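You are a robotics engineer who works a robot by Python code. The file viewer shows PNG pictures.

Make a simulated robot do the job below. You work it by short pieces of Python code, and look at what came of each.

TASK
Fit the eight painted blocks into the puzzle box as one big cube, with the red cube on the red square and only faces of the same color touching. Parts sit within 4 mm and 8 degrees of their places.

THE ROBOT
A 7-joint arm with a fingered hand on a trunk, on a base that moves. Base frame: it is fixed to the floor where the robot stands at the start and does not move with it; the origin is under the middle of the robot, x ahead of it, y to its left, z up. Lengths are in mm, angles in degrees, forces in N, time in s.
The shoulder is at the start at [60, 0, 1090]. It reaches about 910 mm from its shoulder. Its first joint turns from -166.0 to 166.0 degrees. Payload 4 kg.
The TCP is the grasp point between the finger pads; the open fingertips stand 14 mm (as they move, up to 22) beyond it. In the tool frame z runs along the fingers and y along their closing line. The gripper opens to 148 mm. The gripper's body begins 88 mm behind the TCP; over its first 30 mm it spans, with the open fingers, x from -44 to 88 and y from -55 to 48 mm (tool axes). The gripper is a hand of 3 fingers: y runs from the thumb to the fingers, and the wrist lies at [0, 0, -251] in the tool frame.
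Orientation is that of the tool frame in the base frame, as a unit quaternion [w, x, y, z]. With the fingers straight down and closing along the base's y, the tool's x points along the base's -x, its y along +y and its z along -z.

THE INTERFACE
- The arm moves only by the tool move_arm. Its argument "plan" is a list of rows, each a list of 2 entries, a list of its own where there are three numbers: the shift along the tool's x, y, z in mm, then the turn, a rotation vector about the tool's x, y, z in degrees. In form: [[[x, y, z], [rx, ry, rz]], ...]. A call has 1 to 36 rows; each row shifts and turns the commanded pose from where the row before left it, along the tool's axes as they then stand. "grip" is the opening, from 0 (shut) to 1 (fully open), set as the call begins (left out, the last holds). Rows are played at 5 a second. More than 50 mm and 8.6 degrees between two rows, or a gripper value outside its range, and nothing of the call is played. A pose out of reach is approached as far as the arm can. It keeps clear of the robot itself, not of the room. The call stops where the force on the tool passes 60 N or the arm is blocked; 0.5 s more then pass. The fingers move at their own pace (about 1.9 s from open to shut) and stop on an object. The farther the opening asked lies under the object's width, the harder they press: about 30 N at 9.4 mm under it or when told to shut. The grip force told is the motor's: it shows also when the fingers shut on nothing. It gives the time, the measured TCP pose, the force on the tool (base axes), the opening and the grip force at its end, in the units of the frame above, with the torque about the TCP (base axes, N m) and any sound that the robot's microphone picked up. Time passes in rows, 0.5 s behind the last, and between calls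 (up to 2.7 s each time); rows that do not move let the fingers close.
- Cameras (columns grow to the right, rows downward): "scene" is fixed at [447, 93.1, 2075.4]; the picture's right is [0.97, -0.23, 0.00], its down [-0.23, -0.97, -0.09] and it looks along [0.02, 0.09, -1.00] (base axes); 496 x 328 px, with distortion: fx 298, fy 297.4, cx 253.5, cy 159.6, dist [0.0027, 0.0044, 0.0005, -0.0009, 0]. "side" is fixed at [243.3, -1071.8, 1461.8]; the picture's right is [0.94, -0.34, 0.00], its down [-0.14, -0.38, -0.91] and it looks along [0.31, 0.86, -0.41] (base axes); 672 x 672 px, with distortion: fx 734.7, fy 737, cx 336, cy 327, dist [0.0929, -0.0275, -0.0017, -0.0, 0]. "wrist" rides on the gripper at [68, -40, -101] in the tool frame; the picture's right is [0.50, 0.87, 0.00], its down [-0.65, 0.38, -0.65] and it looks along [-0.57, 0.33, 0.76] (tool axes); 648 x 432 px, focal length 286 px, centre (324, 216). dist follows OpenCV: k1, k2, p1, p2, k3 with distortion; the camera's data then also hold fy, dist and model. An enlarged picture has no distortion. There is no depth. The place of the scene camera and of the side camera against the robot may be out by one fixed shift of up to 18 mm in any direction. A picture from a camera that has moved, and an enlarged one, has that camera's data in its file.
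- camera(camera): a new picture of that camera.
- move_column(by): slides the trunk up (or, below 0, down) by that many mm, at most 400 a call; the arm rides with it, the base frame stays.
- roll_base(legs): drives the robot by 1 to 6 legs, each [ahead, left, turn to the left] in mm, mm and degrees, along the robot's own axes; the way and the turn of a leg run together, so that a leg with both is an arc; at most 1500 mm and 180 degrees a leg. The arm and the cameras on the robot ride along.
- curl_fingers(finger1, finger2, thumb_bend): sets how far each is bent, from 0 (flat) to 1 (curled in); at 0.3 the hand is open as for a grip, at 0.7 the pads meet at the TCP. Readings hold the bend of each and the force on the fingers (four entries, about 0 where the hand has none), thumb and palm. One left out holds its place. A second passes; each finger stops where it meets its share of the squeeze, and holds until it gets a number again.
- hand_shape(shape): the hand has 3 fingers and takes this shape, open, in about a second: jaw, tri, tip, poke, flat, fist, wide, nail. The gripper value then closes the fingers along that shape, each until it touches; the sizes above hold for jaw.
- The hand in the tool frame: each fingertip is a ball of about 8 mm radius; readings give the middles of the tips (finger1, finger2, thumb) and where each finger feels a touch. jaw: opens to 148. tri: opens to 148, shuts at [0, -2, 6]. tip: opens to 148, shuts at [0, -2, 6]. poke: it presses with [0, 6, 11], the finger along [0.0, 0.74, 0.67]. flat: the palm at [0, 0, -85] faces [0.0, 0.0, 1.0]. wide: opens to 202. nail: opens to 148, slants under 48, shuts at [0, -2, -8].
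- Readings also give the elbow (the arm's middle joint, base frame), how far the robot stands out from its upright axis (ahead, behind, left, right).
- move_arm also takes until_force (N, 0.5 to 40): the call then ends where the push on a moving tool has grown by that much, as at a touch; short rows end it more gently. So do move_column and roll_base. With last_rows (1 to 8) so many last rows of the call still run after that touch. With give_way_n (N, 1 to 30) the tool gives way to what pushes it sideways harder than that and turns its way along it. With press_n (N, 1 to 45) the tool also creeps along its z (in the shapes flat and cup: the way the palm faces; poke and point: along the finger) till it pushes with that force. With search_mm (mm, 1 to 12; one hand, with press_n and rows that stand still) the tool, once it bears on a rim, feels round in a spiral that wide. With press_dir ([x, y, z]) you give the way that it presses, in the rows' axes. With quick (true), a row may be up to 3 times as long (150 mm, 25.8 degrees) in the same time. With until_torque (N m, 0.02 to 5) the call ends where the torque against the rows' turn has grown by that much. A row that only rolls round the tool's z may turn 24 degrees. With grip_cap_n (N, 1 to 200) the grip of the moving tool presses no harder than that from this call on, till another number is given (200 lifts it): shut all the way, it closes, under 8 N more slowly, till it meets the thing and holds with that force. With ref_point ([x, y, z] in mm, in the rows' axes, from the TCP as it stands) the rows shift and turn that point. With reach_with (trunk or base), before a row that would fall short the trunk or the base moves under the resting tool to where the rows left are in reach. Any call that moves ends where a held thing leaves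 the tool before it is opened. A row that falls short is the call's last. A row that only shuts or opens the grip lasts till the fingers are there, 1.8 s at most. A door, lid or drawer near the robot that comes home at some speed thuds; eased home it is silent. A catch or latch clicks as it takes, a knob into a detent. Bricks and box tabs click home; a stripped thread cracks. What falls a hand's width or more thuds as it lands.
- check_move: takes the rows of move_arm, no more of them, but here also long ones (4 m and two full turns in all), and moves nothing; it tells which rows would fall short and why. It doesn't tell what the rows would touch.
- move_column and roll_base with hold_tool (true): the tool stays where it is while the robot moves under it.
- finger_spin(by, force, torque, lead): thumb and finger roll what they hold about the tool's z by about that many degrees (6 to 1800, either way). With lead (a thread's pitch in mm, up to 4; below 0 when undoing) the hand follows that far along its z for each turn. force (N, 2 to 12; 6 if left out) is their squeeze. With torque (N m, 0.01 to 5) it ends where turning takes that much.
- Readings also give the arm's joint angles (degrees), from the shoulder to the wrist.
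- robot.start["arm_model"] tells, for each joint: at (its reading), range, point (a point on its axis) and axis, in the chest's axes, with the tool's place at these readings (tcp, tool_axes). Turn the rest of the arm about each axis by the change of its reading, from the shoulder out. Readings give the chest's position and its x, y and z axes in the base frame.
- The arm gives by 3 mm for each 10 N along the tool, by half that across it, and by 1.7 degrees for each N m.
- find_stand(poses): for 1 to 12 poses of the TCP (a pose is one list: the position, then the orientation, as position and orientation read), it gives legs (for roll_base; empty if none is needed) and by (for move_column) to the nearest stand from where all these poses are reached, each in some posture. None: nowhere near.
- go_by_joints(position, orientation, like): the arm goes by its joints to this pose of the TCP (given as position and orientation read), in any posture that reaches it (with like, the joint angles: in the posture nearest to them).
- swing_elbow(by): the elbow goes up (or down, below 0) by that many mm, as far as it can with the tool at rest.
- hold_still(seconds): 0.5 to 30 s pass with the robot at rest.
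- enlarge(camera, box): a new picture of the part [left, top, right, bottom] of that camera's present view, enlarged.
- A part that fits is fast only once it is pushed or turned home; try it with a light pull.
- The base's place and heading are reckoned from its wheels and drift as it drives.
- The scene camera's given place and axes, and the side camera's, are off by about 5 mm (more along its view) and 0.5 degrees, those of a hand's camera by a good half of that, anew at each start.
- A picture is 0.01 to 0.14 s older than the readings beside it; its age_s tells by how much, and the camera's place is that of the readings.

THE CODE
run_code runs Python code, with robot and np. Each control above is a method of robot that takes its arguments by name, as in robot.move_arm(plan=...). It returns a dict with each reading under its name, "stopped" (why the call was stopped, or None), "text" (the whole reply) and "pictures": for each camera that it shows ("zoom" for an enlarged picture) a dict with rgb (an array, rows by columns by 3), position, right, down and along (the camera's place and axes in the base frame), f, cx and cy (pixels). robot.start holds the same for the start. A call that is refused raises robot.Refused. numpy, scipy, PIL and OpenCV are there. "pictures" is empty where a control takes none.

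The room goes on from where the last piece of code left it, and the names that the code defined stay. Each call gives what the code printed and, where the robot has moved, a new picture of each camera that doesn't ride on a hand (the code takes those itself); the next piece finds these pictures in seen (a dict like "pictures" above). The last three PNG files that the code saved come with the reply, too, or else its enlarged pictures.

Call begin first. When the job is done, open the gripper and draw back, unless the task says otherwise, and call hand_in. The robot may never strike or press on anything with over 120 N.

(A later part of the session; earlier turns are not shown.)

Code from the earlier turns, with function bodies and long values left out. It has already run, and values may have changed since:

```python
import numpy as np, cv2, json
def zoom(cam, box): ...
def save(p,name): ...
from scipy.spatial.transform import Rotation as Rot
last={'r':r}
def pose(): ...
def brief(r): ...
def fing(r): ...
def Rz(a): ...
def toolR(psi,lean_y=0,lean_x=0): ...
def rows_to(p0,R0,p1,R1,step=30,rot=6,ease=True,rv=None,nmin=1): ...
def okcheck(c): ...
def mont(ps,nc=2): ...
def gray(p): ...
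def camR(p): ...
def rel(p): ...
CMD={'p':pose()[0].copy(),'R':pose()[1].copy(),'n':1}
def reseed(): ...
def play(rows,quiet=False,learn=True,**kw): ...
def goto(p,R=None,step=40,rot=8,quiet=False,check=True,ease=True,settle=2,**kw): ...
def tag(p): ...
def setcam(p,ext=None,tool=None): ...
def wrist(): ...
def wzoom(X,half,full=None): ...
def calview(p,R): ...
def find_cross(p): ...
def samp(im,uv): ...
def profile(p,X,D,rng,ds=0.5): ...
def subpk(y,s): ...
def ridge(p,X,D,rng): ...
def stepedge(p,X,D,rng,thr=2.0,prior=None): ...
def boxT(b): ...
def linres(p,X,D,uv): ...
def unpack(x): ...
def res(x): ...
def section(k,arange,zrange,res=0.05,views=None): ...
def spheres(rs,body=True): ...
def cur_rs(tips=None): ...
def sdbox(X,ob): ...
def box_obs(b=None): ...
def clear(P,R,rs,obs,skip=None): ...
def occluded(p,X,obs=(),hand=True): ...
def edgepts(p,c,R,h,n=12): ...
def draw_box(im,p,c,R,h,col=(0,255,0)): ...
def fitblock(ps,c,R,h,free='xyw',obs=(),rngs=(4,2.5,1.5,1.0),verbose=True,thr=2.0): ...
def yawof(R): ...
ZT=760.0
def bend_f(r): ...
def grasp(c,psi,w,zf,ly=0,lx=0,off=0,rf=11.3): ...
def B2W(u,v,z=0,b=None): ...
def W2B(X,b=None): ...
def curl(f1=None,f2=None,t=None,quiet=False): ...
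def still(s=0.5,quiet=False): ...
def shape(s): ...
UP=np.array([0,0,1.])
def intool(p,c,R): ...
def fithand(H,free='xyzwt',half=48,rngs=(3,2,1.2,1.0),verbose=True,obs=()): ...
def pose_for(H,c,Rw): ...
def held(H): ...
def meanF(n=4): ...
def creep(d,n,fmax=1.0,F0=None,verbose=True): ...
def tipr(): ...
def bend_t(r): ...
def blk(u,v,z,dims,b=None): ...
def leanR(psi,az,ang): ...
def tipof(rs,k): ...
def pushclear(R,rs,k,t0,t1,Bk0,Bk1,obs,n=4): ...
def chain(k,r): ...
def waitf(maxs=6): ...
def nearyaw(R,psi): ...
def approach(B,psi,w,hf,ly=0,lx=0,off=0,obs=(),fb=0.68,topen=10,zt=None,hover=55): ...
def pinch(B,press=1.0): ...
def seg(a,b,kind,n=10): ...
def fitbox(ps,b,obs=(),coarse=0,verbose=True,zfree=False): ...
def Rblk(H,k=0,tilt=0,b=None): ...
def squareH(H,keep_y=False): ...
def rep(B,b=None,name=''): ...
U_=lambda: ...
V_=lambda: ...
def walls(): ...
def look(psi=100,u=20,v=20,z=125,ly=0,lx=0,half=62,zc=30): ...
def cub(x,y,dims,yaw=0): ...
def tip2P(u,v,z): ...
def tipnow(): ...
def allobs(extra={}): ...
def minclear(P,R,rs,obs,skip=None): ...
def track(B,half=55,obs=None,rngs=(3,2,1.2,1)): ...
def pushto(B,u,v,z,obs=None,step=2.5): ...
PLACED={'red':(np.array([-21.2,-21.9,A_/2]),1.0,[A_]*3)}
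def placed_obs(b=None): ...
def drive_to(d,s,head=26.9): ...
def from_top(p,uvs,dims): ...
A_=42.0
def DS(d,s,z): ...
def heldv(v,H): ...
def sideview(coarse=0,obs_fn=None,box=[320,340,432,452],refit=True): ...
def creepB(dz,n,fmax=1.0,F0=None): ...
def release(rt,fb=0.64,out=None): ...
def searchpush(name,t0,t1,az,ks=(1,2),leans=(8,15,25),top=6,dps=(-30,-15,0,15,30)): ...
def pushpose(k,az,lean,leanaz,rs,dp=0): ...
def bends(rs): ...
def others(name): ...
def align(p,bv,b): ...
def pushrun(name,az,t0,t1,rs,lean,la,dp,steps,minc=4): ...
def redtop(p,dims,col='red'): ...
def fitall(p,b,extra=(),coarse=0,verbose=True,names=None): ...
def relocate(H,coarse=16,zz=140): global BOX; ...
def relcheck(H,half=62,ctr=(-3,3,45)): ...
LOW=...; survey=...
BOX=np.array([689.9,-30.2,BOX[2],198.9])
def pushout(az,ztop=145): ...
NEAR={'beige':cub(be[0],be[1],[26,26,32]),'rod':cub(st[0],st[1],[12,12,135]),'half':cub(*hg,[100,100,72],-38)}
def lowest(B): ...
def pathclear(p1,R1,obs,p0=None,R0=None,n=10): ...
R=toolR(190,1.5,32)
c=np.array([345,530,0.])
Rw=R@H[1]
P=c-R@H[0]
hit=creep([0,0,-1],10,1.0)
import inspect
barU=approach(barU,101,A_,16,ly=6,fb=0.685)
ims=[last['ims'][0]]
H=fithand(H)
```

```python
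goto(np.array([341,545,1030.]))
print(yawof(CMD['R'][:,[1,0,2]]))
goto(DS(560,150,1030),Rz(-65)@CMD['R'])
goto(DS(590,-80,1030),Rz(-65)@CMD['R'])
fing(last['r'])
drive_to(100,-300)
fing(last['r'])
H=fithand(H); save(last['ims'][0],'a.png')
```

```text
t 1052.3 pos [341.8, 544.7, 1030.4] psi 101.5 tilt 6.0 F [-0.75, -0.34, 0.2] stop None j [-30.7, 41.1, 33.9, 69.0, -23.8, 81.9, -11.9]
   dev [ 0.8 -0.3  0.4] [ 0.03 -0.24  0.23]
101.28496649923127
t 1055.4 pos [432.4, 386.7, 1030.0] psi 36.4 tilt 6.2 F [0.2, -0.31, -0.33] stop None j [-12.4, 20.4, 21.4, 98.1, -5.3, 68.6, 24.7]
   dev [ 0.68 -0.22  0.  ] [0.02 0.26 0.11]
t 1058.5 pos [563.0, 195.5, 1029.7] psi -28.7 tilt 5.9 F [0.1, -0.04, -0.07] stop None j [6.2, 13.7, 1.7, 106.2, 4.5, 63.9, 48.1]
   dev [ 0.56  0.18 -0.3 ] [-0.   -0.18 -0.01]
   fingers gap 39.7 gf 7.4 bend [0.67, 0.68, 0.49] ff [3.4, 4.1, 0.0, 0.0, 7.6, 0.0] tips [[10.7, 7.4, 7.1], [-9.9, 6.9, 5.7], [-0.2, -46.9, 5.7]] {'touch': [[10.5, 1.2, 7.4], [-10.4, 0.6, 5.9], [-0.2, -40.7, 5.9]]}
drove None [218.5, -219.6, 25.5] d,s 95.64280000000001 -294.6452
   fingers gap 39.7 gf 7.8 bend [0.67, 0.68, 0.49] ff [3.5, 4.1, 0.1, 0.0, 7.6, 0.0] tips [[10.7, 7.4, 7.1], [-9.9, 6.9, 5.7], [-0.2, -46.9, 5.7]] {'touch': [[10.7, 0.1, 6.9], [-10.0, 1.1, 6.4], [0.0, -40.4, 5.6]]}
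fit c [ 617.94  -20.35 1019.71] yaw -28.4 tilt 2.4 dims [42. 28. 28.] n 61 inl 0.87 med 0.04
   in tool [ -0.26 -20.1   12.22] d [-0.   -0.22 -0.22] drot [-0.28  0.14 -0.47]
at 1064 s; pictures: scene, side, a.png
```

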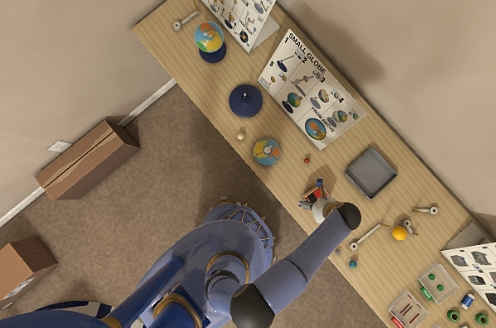

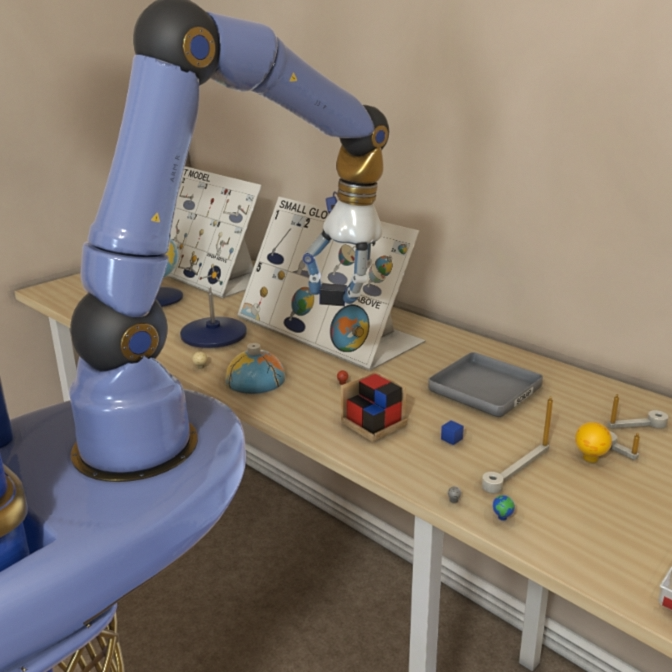

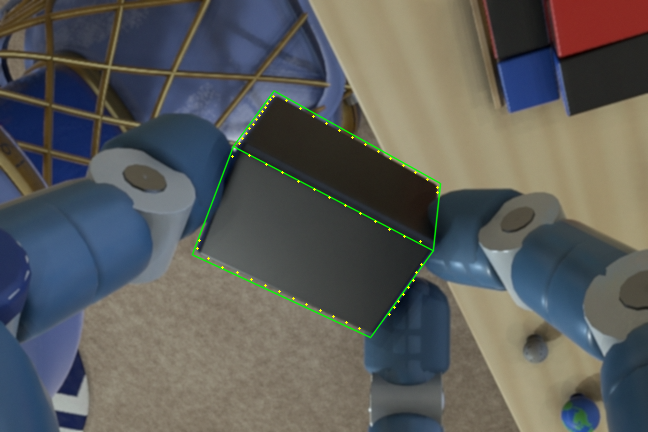

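```python
ims=relocate(H,coarse=16,zz=145); print(BOX)
ims+= [zoom('side',[320,340,432,452])['rgb']]
save(mont(ims),'a.png')
```

```text
box [688.63 -33.16 768.25 199.25] n 105 inl 0.80 med 0.27
box [689.58 -32.4  768.25 199.24] n 107 inl 0.89 med 0.18
[689.1  -32.78 768.25 199.24]
at 1068 s; pictures: scene, side, a.png
```

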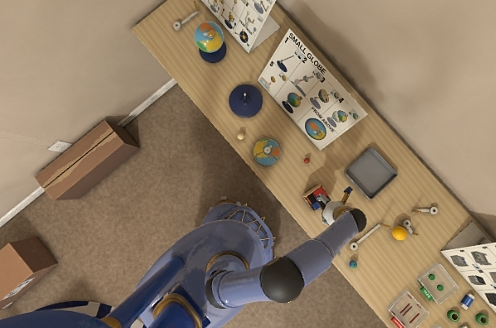

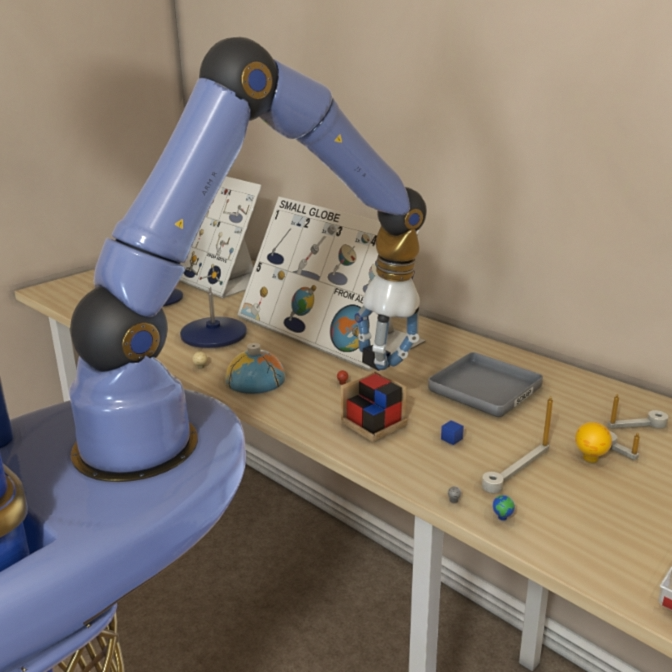

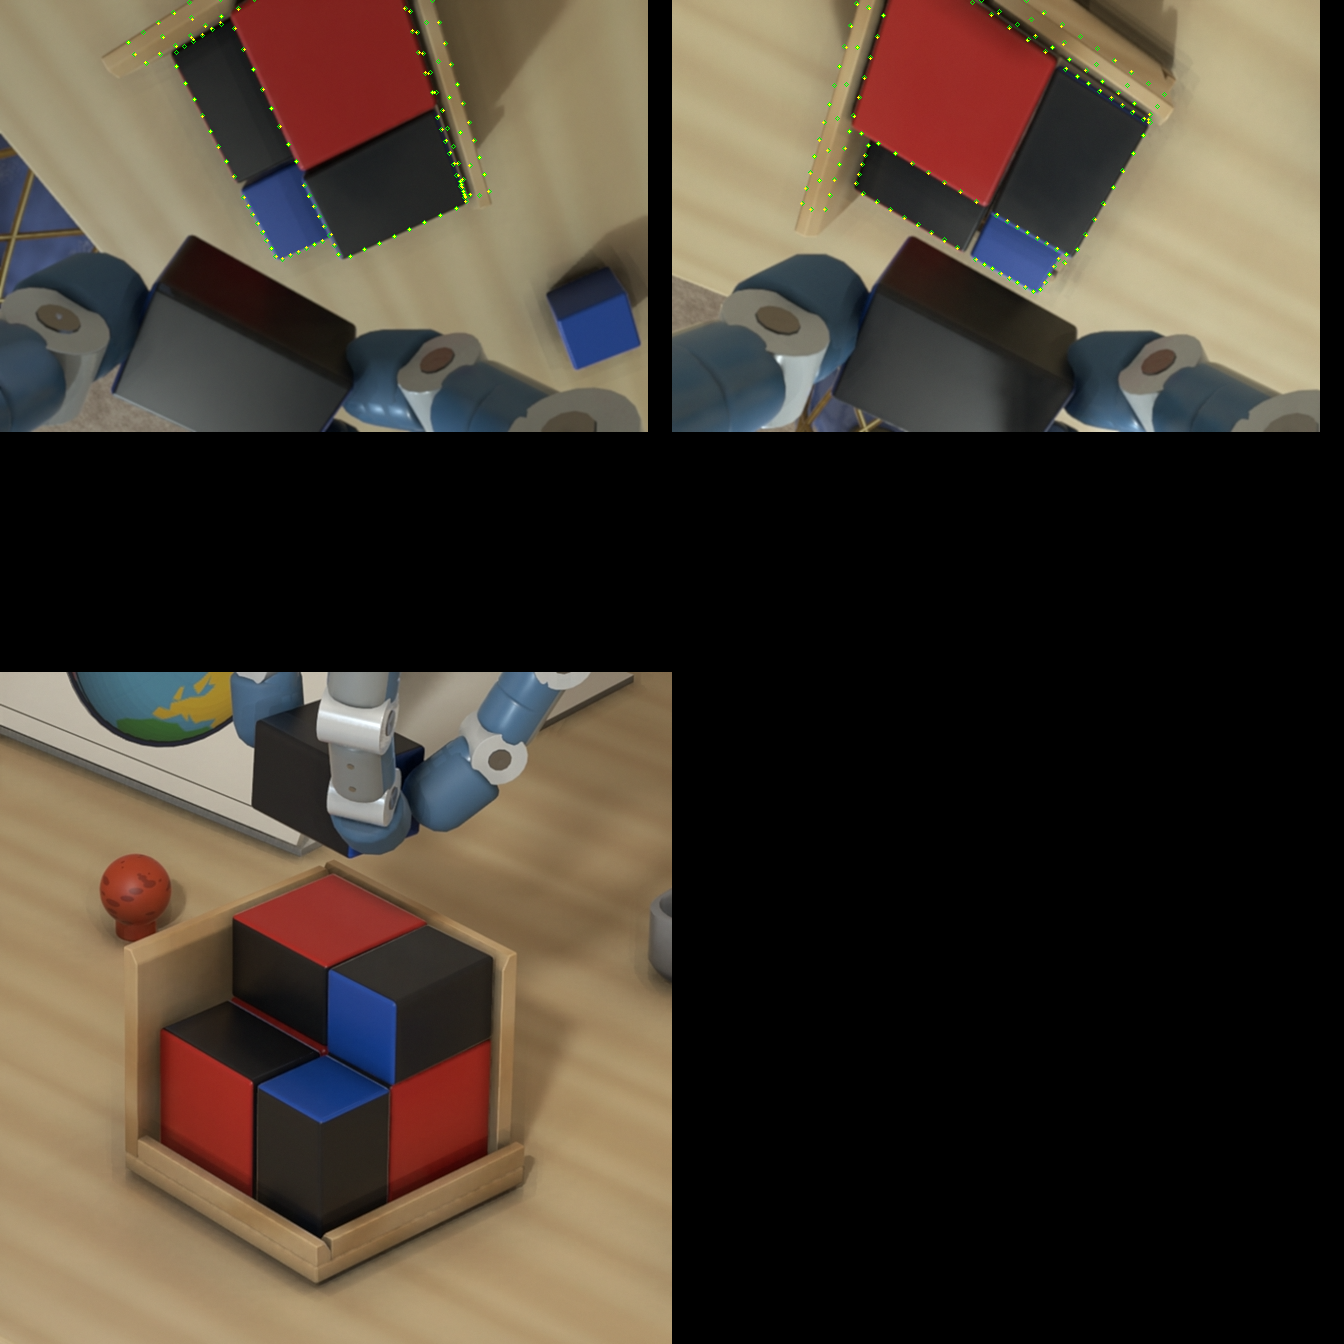

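```python
ob={**allobs(),**placed_obs()}
for v in (0,3,5,7,9):
    P,R=pose_for(H,B2W(14.5,v,56),Rblk(H,90,0))
    print(v,minclear(P,R,[13,13,40],ob),minclear(P,R,[19,19,50],ob))
```

```text
0 [(-8.3, 'barV', 3), (4.1, 'flat', 23), (7.5, 'barUp', 3), (8.0, 'slabV', 3)] [(-7.6, 'barV', 3), (1.4, 'wallL', 22), (4.0, 'flat', 23), (7.3, 'barUp', 3)]
3 [(-6.0, 'barV', 3), (4.1, 'flat', 23), (7.6, 'barUp', 3), (8.3, 'slabV', 3)] [(-4.6, 'barV', 3), (4.0, 'flat', 23), (4.2, 'wallL', 22), (7.9, 'barUp', 3)]
5 [(-4.3, 'barV', 3), (4.1, 'flat', 23), (8.0, 'barUp', 3), (8.8, 'slabV', 3)] [(-2.6, 'barV', 3), (4.0, 'flat', 23), (6.1, 'wallL', 22), (8.6, 'barUp', 3)]
7 [(-2.7, 'barV', 3), (4.1, 'flat', 23), (8.5, 'barUp', 3), (9.5, 'slabV', 3)] [(-0.6, 'barV', 3), (4.0, 'flat', 23), (8.0, 'wallL', 22), (9.4, 'barUp', 3)]
9 [(-0.9, 'barV', 3), (4.1, 'flat', 23), (9.3, 'barUp', 3), (10.4, 'slabV', 3)] [(1.4, 'barV', 3), (4.0, 'flat', 23), (9.9, 'wallL', 22), (10.4, 'barUp', 3)]
at 1068 s; pictures: none, as the robot has not moved
```

```python
print(cur_rs())
for u in (14.5,16,18):
  for v in (9,11,13,15):
    P,R=pose_for(H,B2W(u,v,56),Rblk(H,90,0))
    print(u,v,minclear(P,R,[13,13,47],ob)[:2],minclear(P,R,[19,19,50],ob)[:2])
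print(H, Rot.from_matrix(H[1]).as_rotvec(degrees=True))
```

```text
[13.009611831257686, 12.06731121667126, 46.900426437293724]
14.5 9 [(-0.9, 'barV', 3), (4.0, 'flat', 23)] [(1.4, 'barV', 3), (4.0, 'flat', 23)]
14.5 11 [(0.9, 'barV', 3), (4.0, 'flat', 23)] [(3.4, 'barV', 3), (4.0, 'flat', 23)]
14.5 13 [(2.8, 'barV', 3), (4.0, 'flat', 23)] [(4.0, 'flat', 23), (5.4, 'barV', 3)]
14.5 15 [(4.0, 'flat', 23), (4.8, 'barV', 3)] [(4.0, 'flat', 23), (7.4, 'barV', 3)]
16 9 [(-0.2, 'barV', 3), (5.5, 'flat', 23)] [(1.4, 'barV', 3), (5.5, 'flat', 23)]
16 11 [(1.5, 'barV', 3), (5.5, 'flat', 23)] [(3.4, 'barV', 3), (5.5, 'flat', 23)]
16 13 [(3.3, 'barV', 3), (5.5, 'flat', 23)] [(5.4, 'barV', 3), (5.5, 'flat', 23)]
16 15 [(5.2, 'barV', 3), (5.5, 'flat', 23)] [(5.5, 'flat', 23), (7.4, 'barV', 3)]
18 9 [(1.0, 'barV', 3), (7.5, 'flat', 23)] [(1.6, 'barV', 3), (7.5, 'flat', 23)]
18 11 [(2.6, 'barV', 3), (7.5, 'flat', 23)] [(3.5, 'barV', 3), (7.5, 'flat', 23)]
18 13 [(4.2, 'barV', 3), (7.5, 'flat', 23)] [(5.5, 'barV', 3), (7.5, 'flat', 23)]
18 15 [(6.0, 'barV', 3), (7.5, 'flat', 23)] [(7.5, 'barV', 3), (7.5, 'flat', 23)]
(array([ -0.26, -20.1 ,  12.22]), array([[ 0.01,  1.  , -0.04],
       [ 1.  , -0.02, -0.08],
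       [-0.08, -0.04, -1.  ]]), array([21., 14., 14.])) [126.8  124.82  -7.65]
at 1068 s; pictures: none, as the robot has not moved
```

```python
P,R=pose_for(H,B2W(19,14.5,100),Rblk(H,90,0)); print(pathclear(P,R,ob)); goto(P,R,step=15,quiet=True)
H=fithand(H)
F0=meanF() if 'meanF' in globals() else None; print(F0)
P,R=pose_for(H,B2W(19,14.5,66),Rblk(H,90,0)); print(pathclear(P,R,ob)); goto(P,R,step=6)
ims=relcheck(H,ctr=(0,3,50))
save(mont(ims),'a.png')
```

```text
(27.2, 'barV', 3)
fit c [677.16 -52.46 869.64] yaw -71.0 tilt 4.6 dims [42. 28. 28.] n 63 inl 0.95 med 0.08
   in tool [  1.09 -20.05  10.56] d [ 1.35  0.05 -1.65] drot [ 0.79 -4.59  0.45]
[-0.05 -0.2  -0.15]
(6.7, 'barV', 3)
t 1072.5 pos [681.6, -72.5, 844.1] psi -71.4 tilt 4.5 F [-0.46, -0.41, -0.21] stop None j [6.5, 34.0, -6.7, 114.8, 15.6, 30.5, 71.7]
   dev [0.47 0.37 0.77] [-0.16  0.26 -0.05]
box [689.41 -32.98 768.25 198.66] n 74 inl 0.88 med 0.09
cmd  in box: c [18.94 14.48 66.08] turn [ 0.01 -0.03 -0.01] u [ 4.93 32.95] v [-6.52 35.48] z [52.07 80.09]
wrist H in box: c [18.94 14.51 66.32] turn [ 0.04 -0.23  0.56] u [ 4.68 33.2 ] v [-6.63 35.66] z [52.25 80.39]
side in box: c [20.84 15.11 66.08] turn [ 0.01 -0.03  0.36] u [ 6.7  34.99] v [-5.98 36.2 ] z [52.07 80.09]
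at 1073 s; pictures: scene, side, a.png
```

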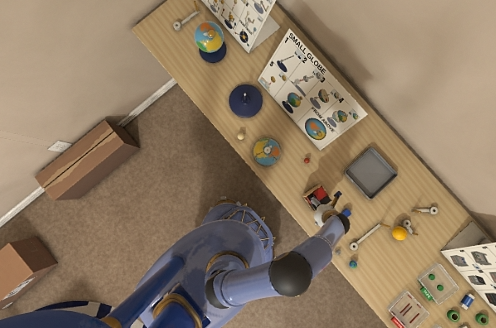

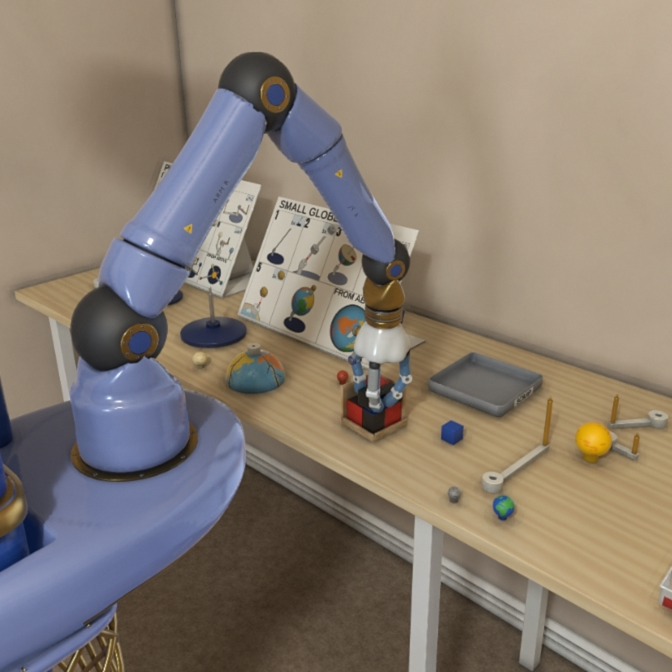

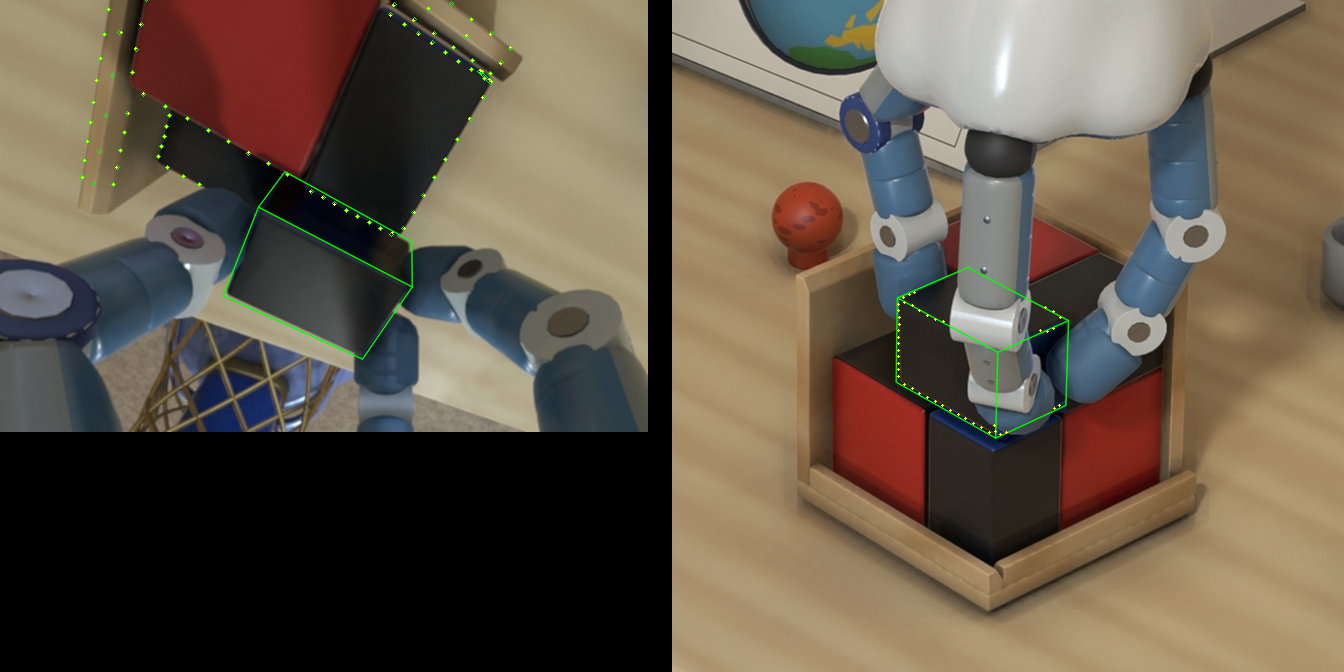

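```python
H=(np.array([0.5,-20.05,11.3]),Rot.from_rotvec(np.radians([-0.4,2.3,-0.1])).as_matrix()@H[1],H[2])
P,R=pose_for(H,B2W(18,14.5,61),Rblk(H,90,0)); print(pathclear(P,R,ob)); goto(P,R,step=3,quiet=True)
P,R=pose_for(H,B2W(15.2,14.5,59.5),Rblk(H,90,0)); print(pathclear(P,R,ob)); goto(P,R,step=1.5,quiet=True,settle=5)
r=last['r']; print((np.array(r['mean force'])-F0)@Rz(BOX[3]),r['finger forces'])
ims=relcheck(H,ctr=(0,3,50))
save(mont(ims),'a.png')
```

```text
(5.8, 'barV', 3)
(4.6, 'barV', 3)
[-0.13 -0.36 -0.22] [3.6, 4.1, 0.0, 0.1, 7.6, 0.0]
box [689.28 -32.94 768.25 198.57] n 72 inl 0.89 med 0.15
cmd  in box: c [15.05 14.42 59.45] turn [ 0.   -0.   -0.01] u [ 1.04 29.05] v [-6.59 35.42] z [45.45 73.45]
wrist H in box: c [14.53 14.71 59.41] turn [ 0.05 -0.01  0.58] u [ 0.31 28.74] v [-6.44 35.86] z [45.39 73.44]
side in box: c [14.17 13.84 59.45] turn [ 0.   -0.   -0.27] u [ 0.07 28.27] v [-7.23 34.91] z [45.45 73.45]
at 1076 s; pictures: scene, side, a.png
```

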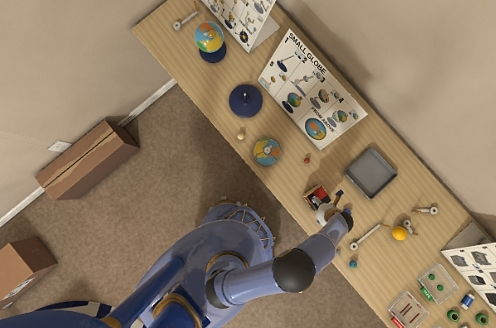

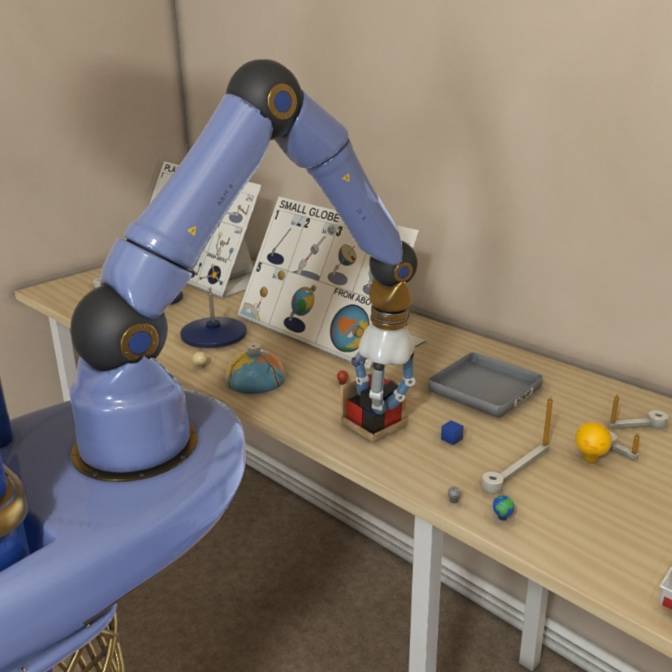

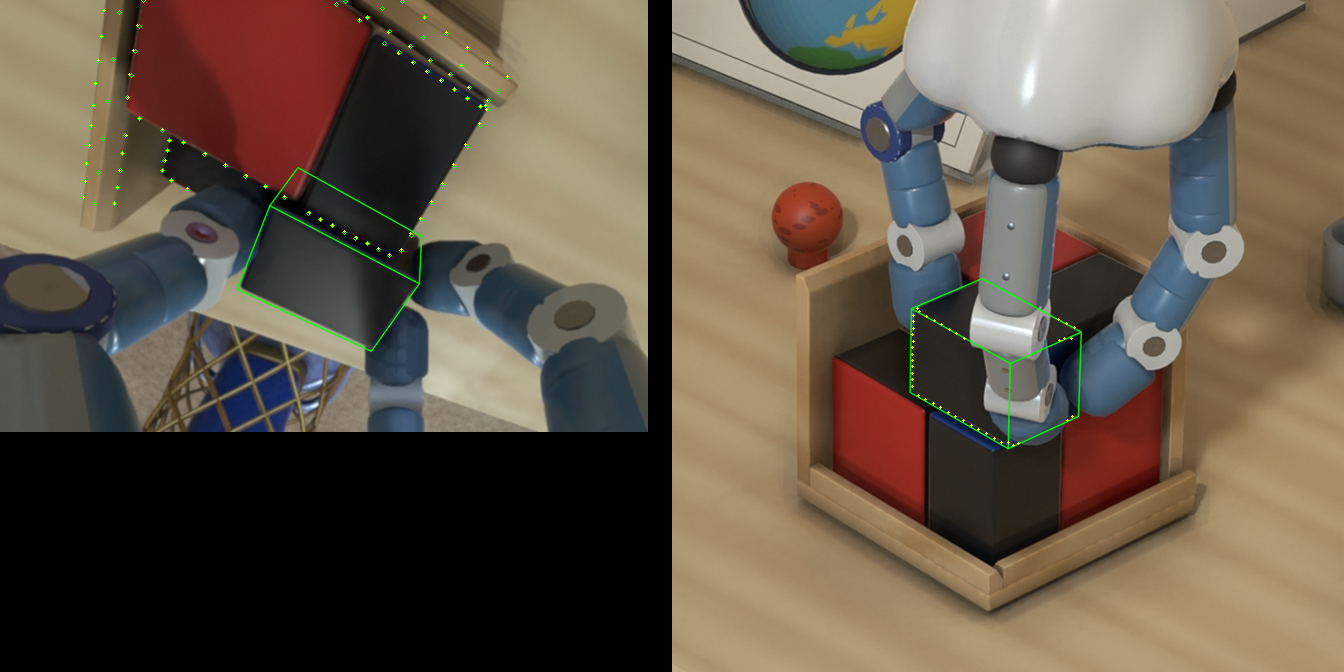

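```python
F0=meanF()
t=creepB(0.7,9,fmax=0.9,F0=F0); print(t)
s=zoom('side',[320,340,432,452]); save(s,'a.png')
```

```text
bottom 44.7 dF(u,v,z) [-0.1  -0.17  0.22] [3.6, 4.1] 7.6
   bottom 44.0 dF(u,v,z) [-0.1  -0.2   0.44] [3.5, 4.1] 7.6
   bottom 43.3 dF(u,v,z) [-0.2  -0.14  0.02] [3.5, 4.2] 7.6
   bottom 42.6 dF(u,v,z) [-0.27  0.14  0.13] [3.5, 4.1] 7.6
   bottom 41.9 dF(u,v,z) [-0.28 -0.05  0.13] [3.5, 4.1] 7.7
   bottom 41.2 dF(u,v,z) [-0.25  0.05  0.28] [3.5, 4.3] 7.6
   bottom 40.5 dF(u,v,z) [-0.11 -0.27  2.74] [3.7, 4.3] 7.8
True
at 1087 s; pictures: scene, side, a.png
```

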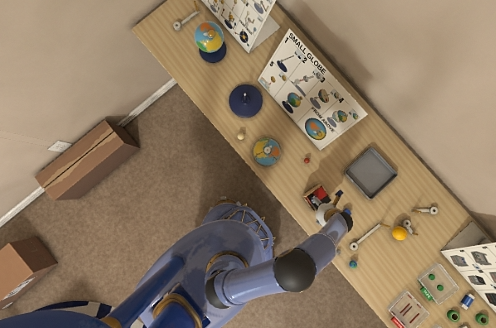

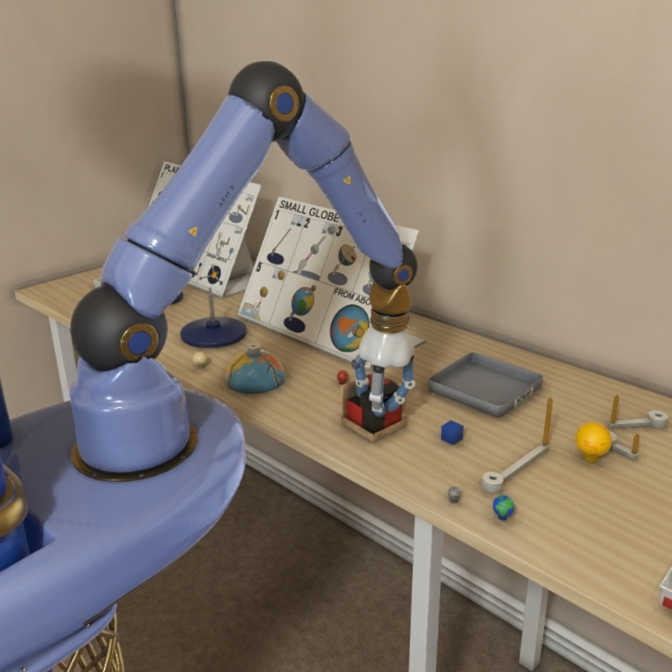

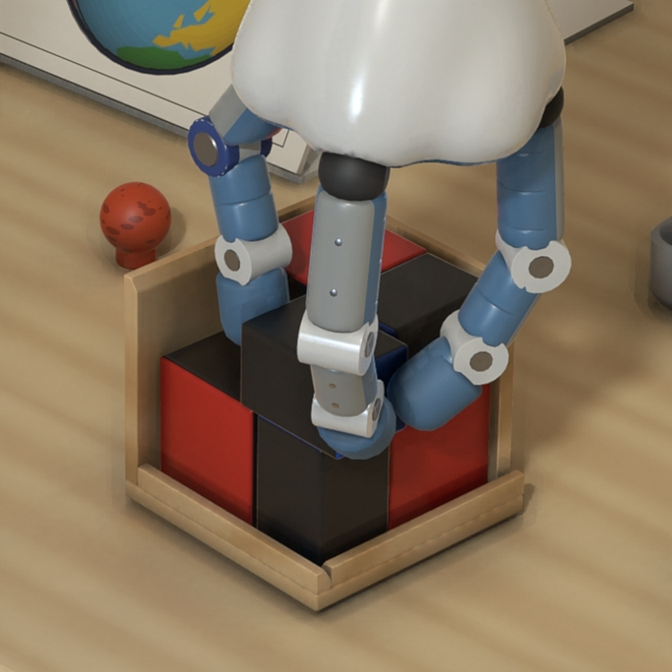

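```python
c=W2B(held(H)[0]); c[2]=56
release(52); fing(last['r']); print(cur_rs())
p=CMD['p'].copy(); print(pathclear(p+UP*40,CMD['R'],ob))
goto(p+UP*12,step=4,quiet=True); goto(p+UP*70,step=15)
PLACED['barU']=(c,0,[28,42,28])
shape('jaw')
ims=survey((30,100),ref=LOW+['flat','barV'])
ims+=[zoom('side',[320,340,432,452])['rgb']]
save(mont(ims),'a.png')
```

```text
t 1090.1 pos [686.7, -72.6, 833.2] psi -71.6 tilt 4.4 F [0.02, 0.15, -0.11] stop None j [6.9, 36.8, -6.7, 111.7, 15.6, 32.9, 71.6]
   fingers gap 49.5 gf 0.1 bend [0.64, 0.64, 0.46] ff [0.1, 0.1, 0.0, 0.0, 0.1, 0.0] tips [[17.5, 9.1, 6.1], [-16.0, 8.9, 5.9], [-0.2, -53.1, 6.2]] {}
   fingers gap 49.5 gf 0.1 bend [0.64, 0.64, 0.46] ff [0.1, 0.1, 0.0, 0.0, 0.1, 0.0] tips [[17.5, 9.1, 6.1], [-16.0, 8.9, 5.9], [-0.2, -53.1, 6.2]] {}
[19.724603925047518, 18.30874108178932, 53.10037664649847]
(5.9, 'flat', 23)
t 1093.3 pos [687.0, -72.7, 903.0] psi -71.6 tilt 4.4 F [-0.04, 0.04, 0.14] stop None j [4.7, 28.3, -9.4, 110.4, 13.1, 42.6, 74.4]
   dev [ 1.2  -1.41 -0.12] [-0.01 -0.11 -0.14]
box [688.67 -32.36 768.25 198.56] n 161 inl 0.89 med 0.16
box [688.13 -33.61 768.25 198.68] n 179 inl 0.79 med 0.22
red in box: c [-20.15 -22.24  21.  ] turn [ 0.    0.   -0.85] u [-41.46   1.16] v [-43.55  -0.93] z [ 0. 42.]
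slabV in box: c [-20.68  13.27  21.  ] turn [0.   0.   0.72] u [-41.85   0.49] v [-1.   27.53] z [ 0. 42.]
slabU in box: c [ 13.79 -22.1   21.  ] turn [ 0.  0. -0.] u [-0.21 27.79] v [-43.1  -1.1] z [ 0. 42.]
barUp in box: c [14.4  14.17 21.  ] turn [0.   0.   1.16] u [ 0.12 28.68] v [-0.11 28.45] z [ 0. 42.]
flat in box: c [-21.52 -22.21  56.  ] turn [0.   0.   0.07] u [-42.54  -0.49] v [-43.23  -1.18] z [42. 70.]
barV in box: c [-20.85  13.42  56.  ] turn [0.   0.   1.91] u [-42.31   0.6 ] v [-1.27 28.11] z [42. 70.]
barU in box: c [15.71 14.13 56.  ] turn [ 0.    0.   -0.47] u [ 1.54 29.88] v [-6.98 35.24] z [42. 70.]
at 1103 s; pictures: scene, side, a.png
```

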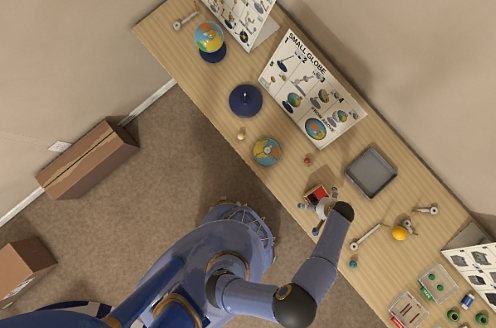

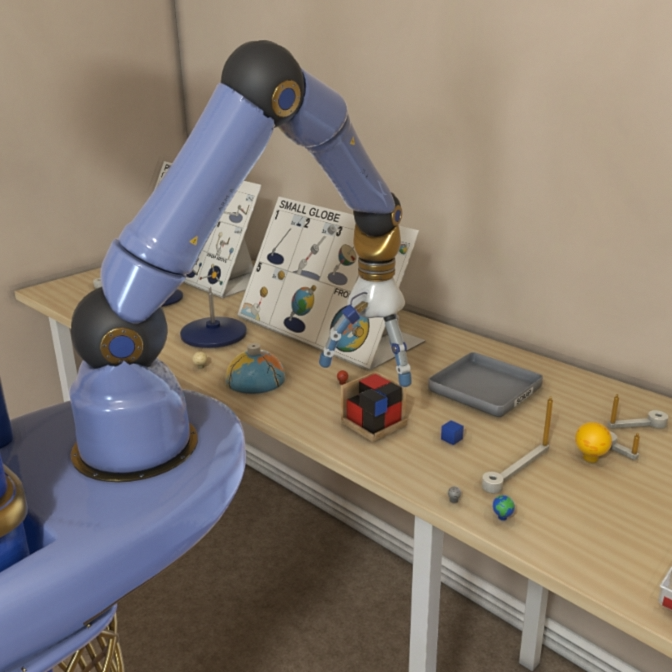

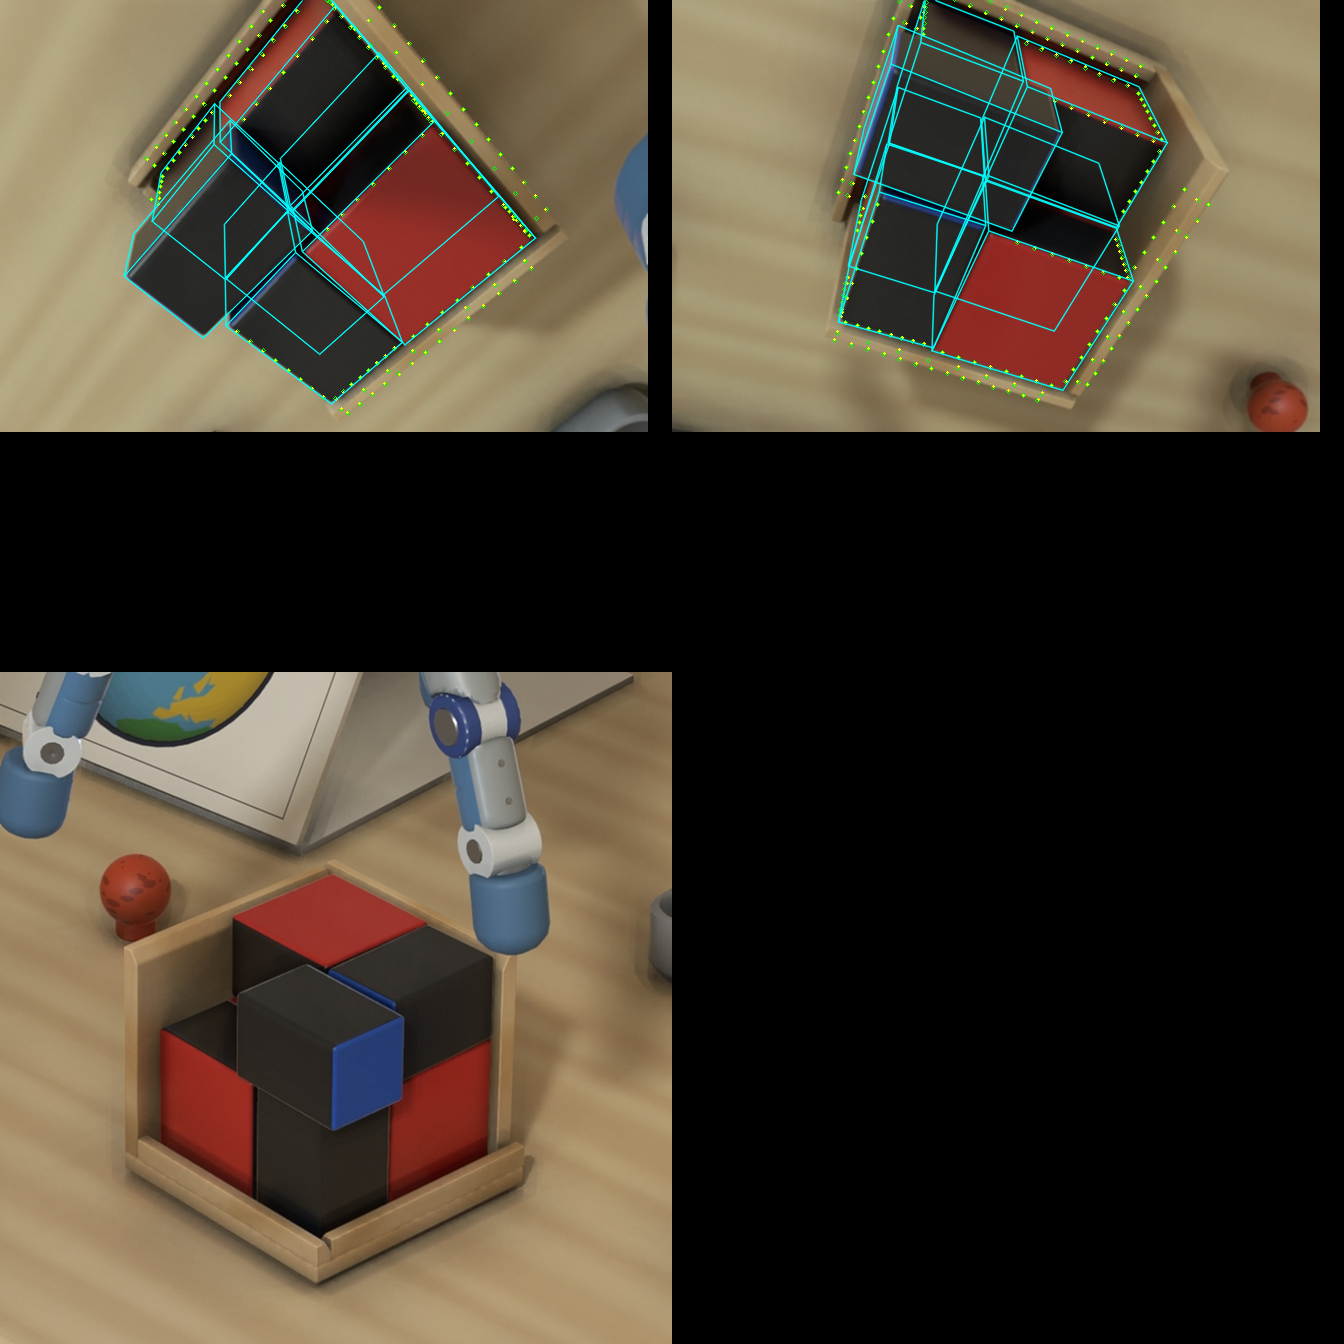

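```python
PLACED['red']=(np.array([-21.56,-22.23,21.]),0.4,[42,42,42]); PLACED['slabV']=(np.array([-21.93,12.66,21.]),0.15,[42,28,42]); PLACED['slabU']=(np.array([13.34,-21.96,21.]),-0.2,[28,42,42]); PLACED['barUp']=(np.array([14.1,14.26,21.]),0.3,[28,28,42])
u=15.7
B=pushrun('barU',90,(u+0.8,49,56),(u-0.2,6,56),[112,11.3,82],10,70,0,[39,34,28])
save(mont([last['ims'][0],zoom('side',[320,340,432,452])['rgb']]),'a.png')
```

```text
[(52.5, 'barV', 12), (30.7, 'barV', 12), (23.9, 'barV', 12), (8.4, 'barV', 12), (5.8, 'barV', 12)]
t 1115.7 pos [684.1, -76.4, 832.6] psi -10.9 tilt 10.0 F [0.01, -0.33, 0.3] stop None j [23.6, 36.2, 9.3, 114.6, 9.4, 28.0, 12.3]
   dev [-0.67 -1.22  0.6 ] [ 0.01 -0.05  0.29]
 in box: c [15.59 13.3  56.  ] turn [0.   0.   0.09] u [ 1.56 29.62] v [-7.72 34.32] z [42. 70.]
tip [16.27 39.   56.  ] F(u,v,z) [-0.1  -0.03  0.03] [0.0, 0.1, 0.0, 0.1, 0.0, 0.1] [9.6, 27.7, 13.6]
 in box: c [15.   10.88 56.  ] turn [ 0.    0.   -0.03] u [ 0.99 29.01] v [-10.13  31.88] z [42. 70.]
tip [16.15 34.   56.  ] F(u,v,z) [0.15 0.03 0.18] [0.0, 0.0, 0.1, 0.1, 0.0, 0.0] [9.6, 27.5, 14.1]
 in box: c [14.67  4.99 56.  ] turn [0.   0.   0.02] u [ 0.66 28.68] v [-16.02  25.99] z [42. 70.]
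tip [16.01 28.   56.  ] F(u,v,z) [-0.17 -0.07  0.13] [0.1, 0.0, 0.0, 0.0, 0.0, 0.1] [9.7, 27.3, 14.8]
 in box: c [13.6  -0.76 56.  ] turn [0.   0.   0.82] u [-0.69 27.9 ] v [-21.96  20.43] z [42. 70.]
at 1123 s; pictures: scene, side, a.png
```

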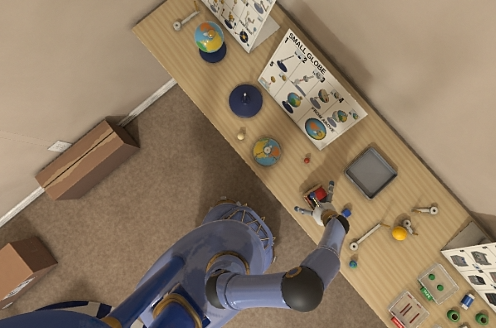

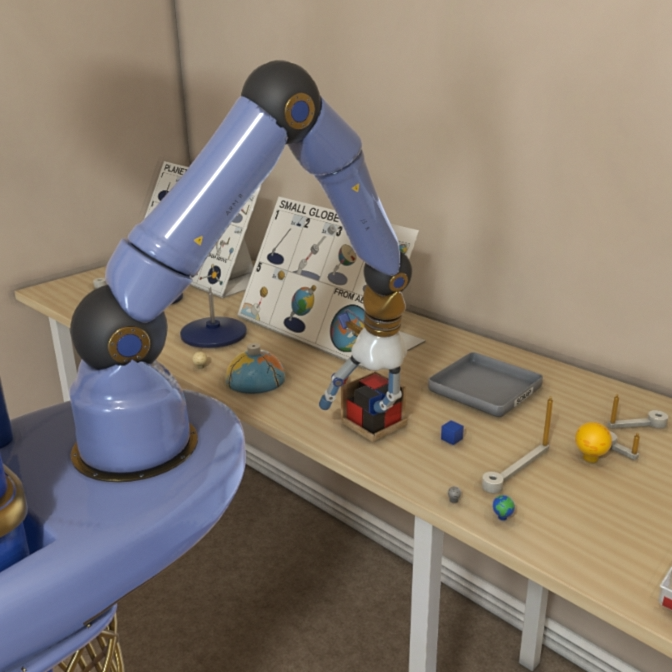

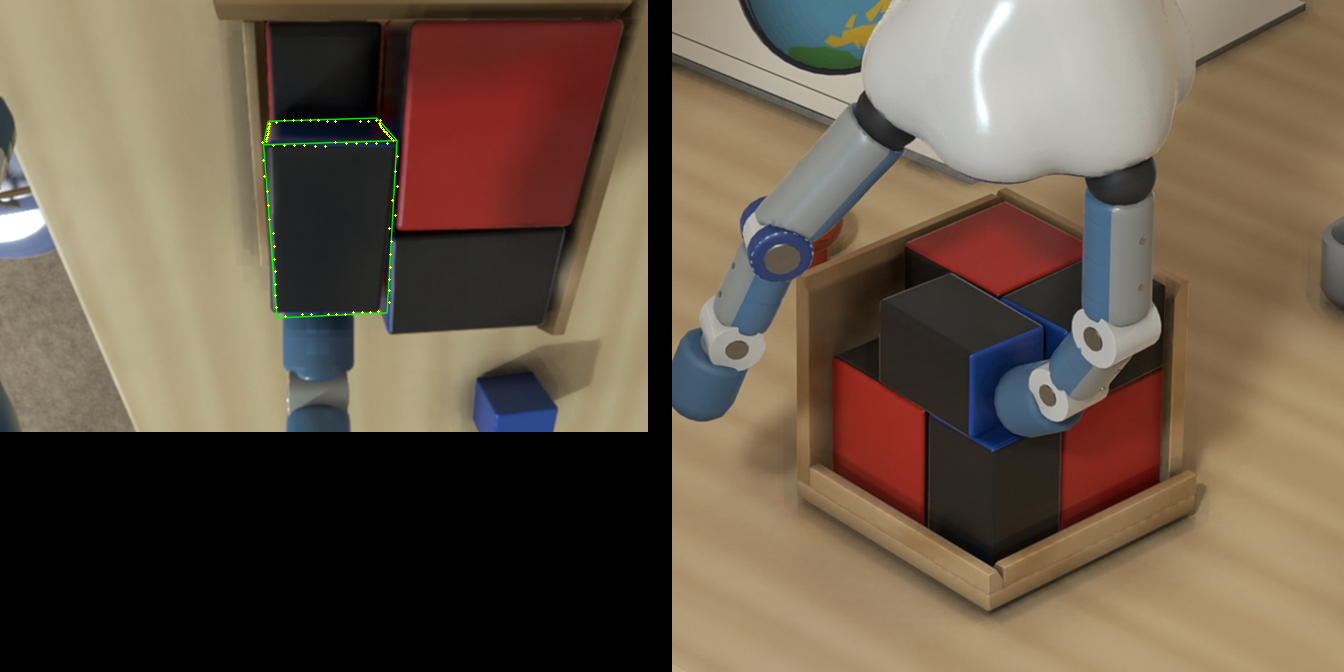

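```python
for v in (22,16,11,8.5):
    B=pushto(B,15.9-(28-v)*0.02,v,56,obs=others('barU'))
save(mont([last['ims'][0],zoom('side',[320,340,432,452])['rgb']]),'a.png')
```

```text
tip [15.78 22.   56.  ] F(u,v,z) [ 0.04 -0.03 -0.09] [0.1, 0.1, 0.0, 0.1, 0.1, 0.0] [9.8, 27.1, 15.7]
 in box: c [13.37 -6.31 56.  ] turn [0.   0.   0.42] u [-0.78 27.53] v [-27.42  14.79] z [42. 70.]
tip [15.66 16.   56.  ] F(u,v,z) [ 0.01  0.01 -0.08] [0.0, 0.1, 0.1, 0.1, 0.1, 0.1] [9.9, 26.8, 16.3]
 in box: c [ 13.26 -12.14  56.  ] turn [0.   0.   0.06] u [-0.76 27.28] v [-33.16   8.87] z [42. 70.]
tip [15.56 11.   56.  ] F(u,v,z) [-0.07 -0.27 -0.04] [0.0, 0.0, 0.0, 0.0, 0.0, 0.0] [10.0, 26.7, 17.0]
 in box: c [ 13.12 -17.71  56.  ] turn [0.   0.   0.52] u [-1.07 27.31] v [-38.84   3.41] z [42. 70.]
tip [15.51  8.5  56.  ] F(u,v,z) [ 0.11  0.02 -0.18] [0.0, 0.0, 0.0, 0.1, 0.1, 0.1] [10.0, 26.6, 17.3]
 in box: c [ 12.73 -20.44  56.  ] turn [ 0.    0.   -2.22] u [-2.08 27.53] v [-41.96   1.09] z [42. 70.]
at 1130 s; pictures: scene, side, a.png
```

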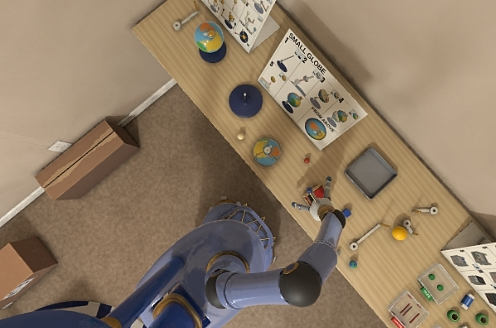

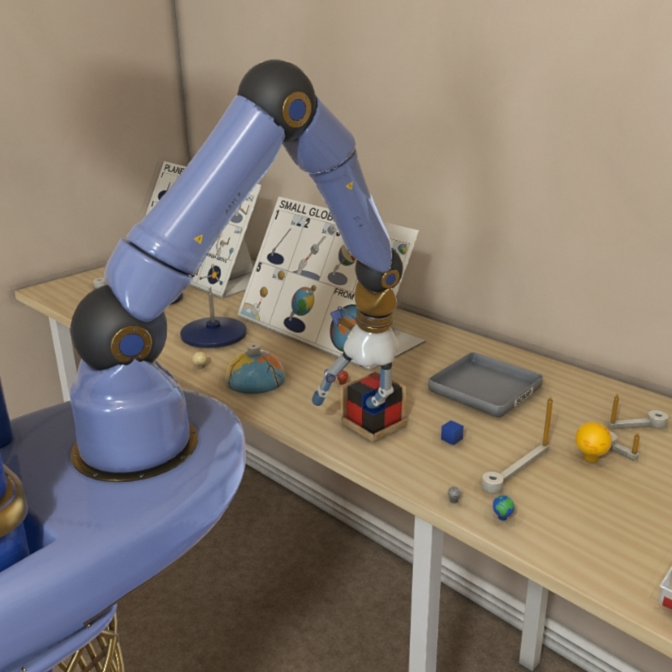

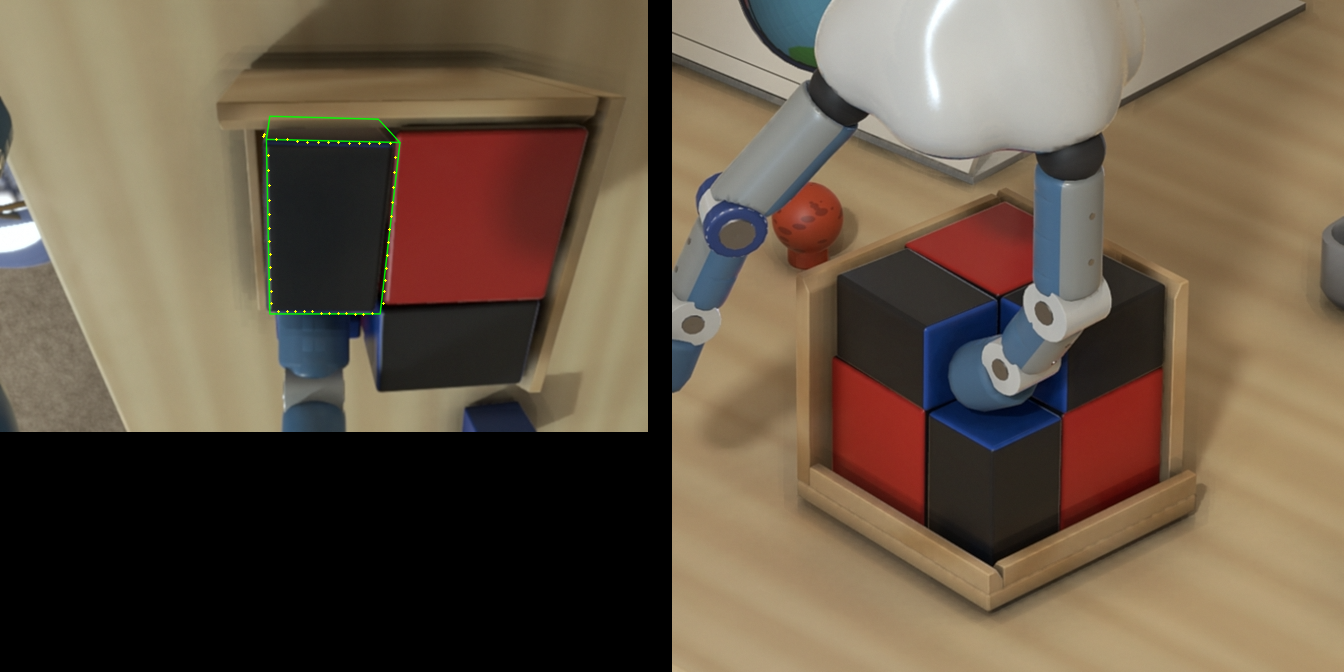

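```python
for u,v in ((15.0,7.2),(14.5,6.2)):
    B=pushto(B,u,v,56,obs=others('barU'),step=1)
i0=last['ims'][0]
pushout(90)
PLACED['barU']=(np.array([13.7,-22,56.]),0,[28,42,28])
ims=survey((30,100),names=['flat','barV','barU'],ref=LOW)
ims+=[zoom('side',[320,340,432,452])['rgb'],i0]
save(mont(ims),'a.png')
```

```text
tip [15.   7.2 56. ] F(u,v,z) [0.02 0.12 0.  ] [0.0, 0.0, 0.0, 0.0, 0.1, 0.0] [10.0, 26.7, 17.5]
 in box: c [ 12.23 -21.88  56.  ] turn [ 0.    0.   -2.55] u [-2.69 27.16] v [-43.48  -0.28] z [42. 70.]
tip [14.5  6.2 56. ] F(u,v,z) [ 0.1   0.17 -0.08] [0.1, 0.3, 0.1, 0.0, 0.0, 0.0] [10.0, 26.7, 17.6]
 in box: c [ 12.5  -22.59  56.  ] turn [ 0.    0.   -1.72] u [-2.13 27.12] v [-44.    -1.18] z [42. 70.]
box [688.39 -32.73 768.25 199.19] n 105 inl 0.75 med 0.27
box [688.14 -33.5  768.25 198.38] n 147 inl 0.82 med 0.24
flat in box: c [-21.67 -22.49  56.  ] turn [ 0.    0.   -0.91] u [-43.    -0.34] v [-43.82  -1.16] z [42. 70.]
barV in box: c [-21.8   13.41  56.  ] turn [0.   0.   2.17] u [-43.32  -0.29] v [-1.38 28.19] z [42. 70.]
barU in box: c [ 14.28 -22.36  56.  ] turn [ 0.    0.   -1.17] u [-0.14 28.71] v [-43.64  -1.08] z [42. 70.]
at 1143 s; pictures: scene, side, a.png
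```

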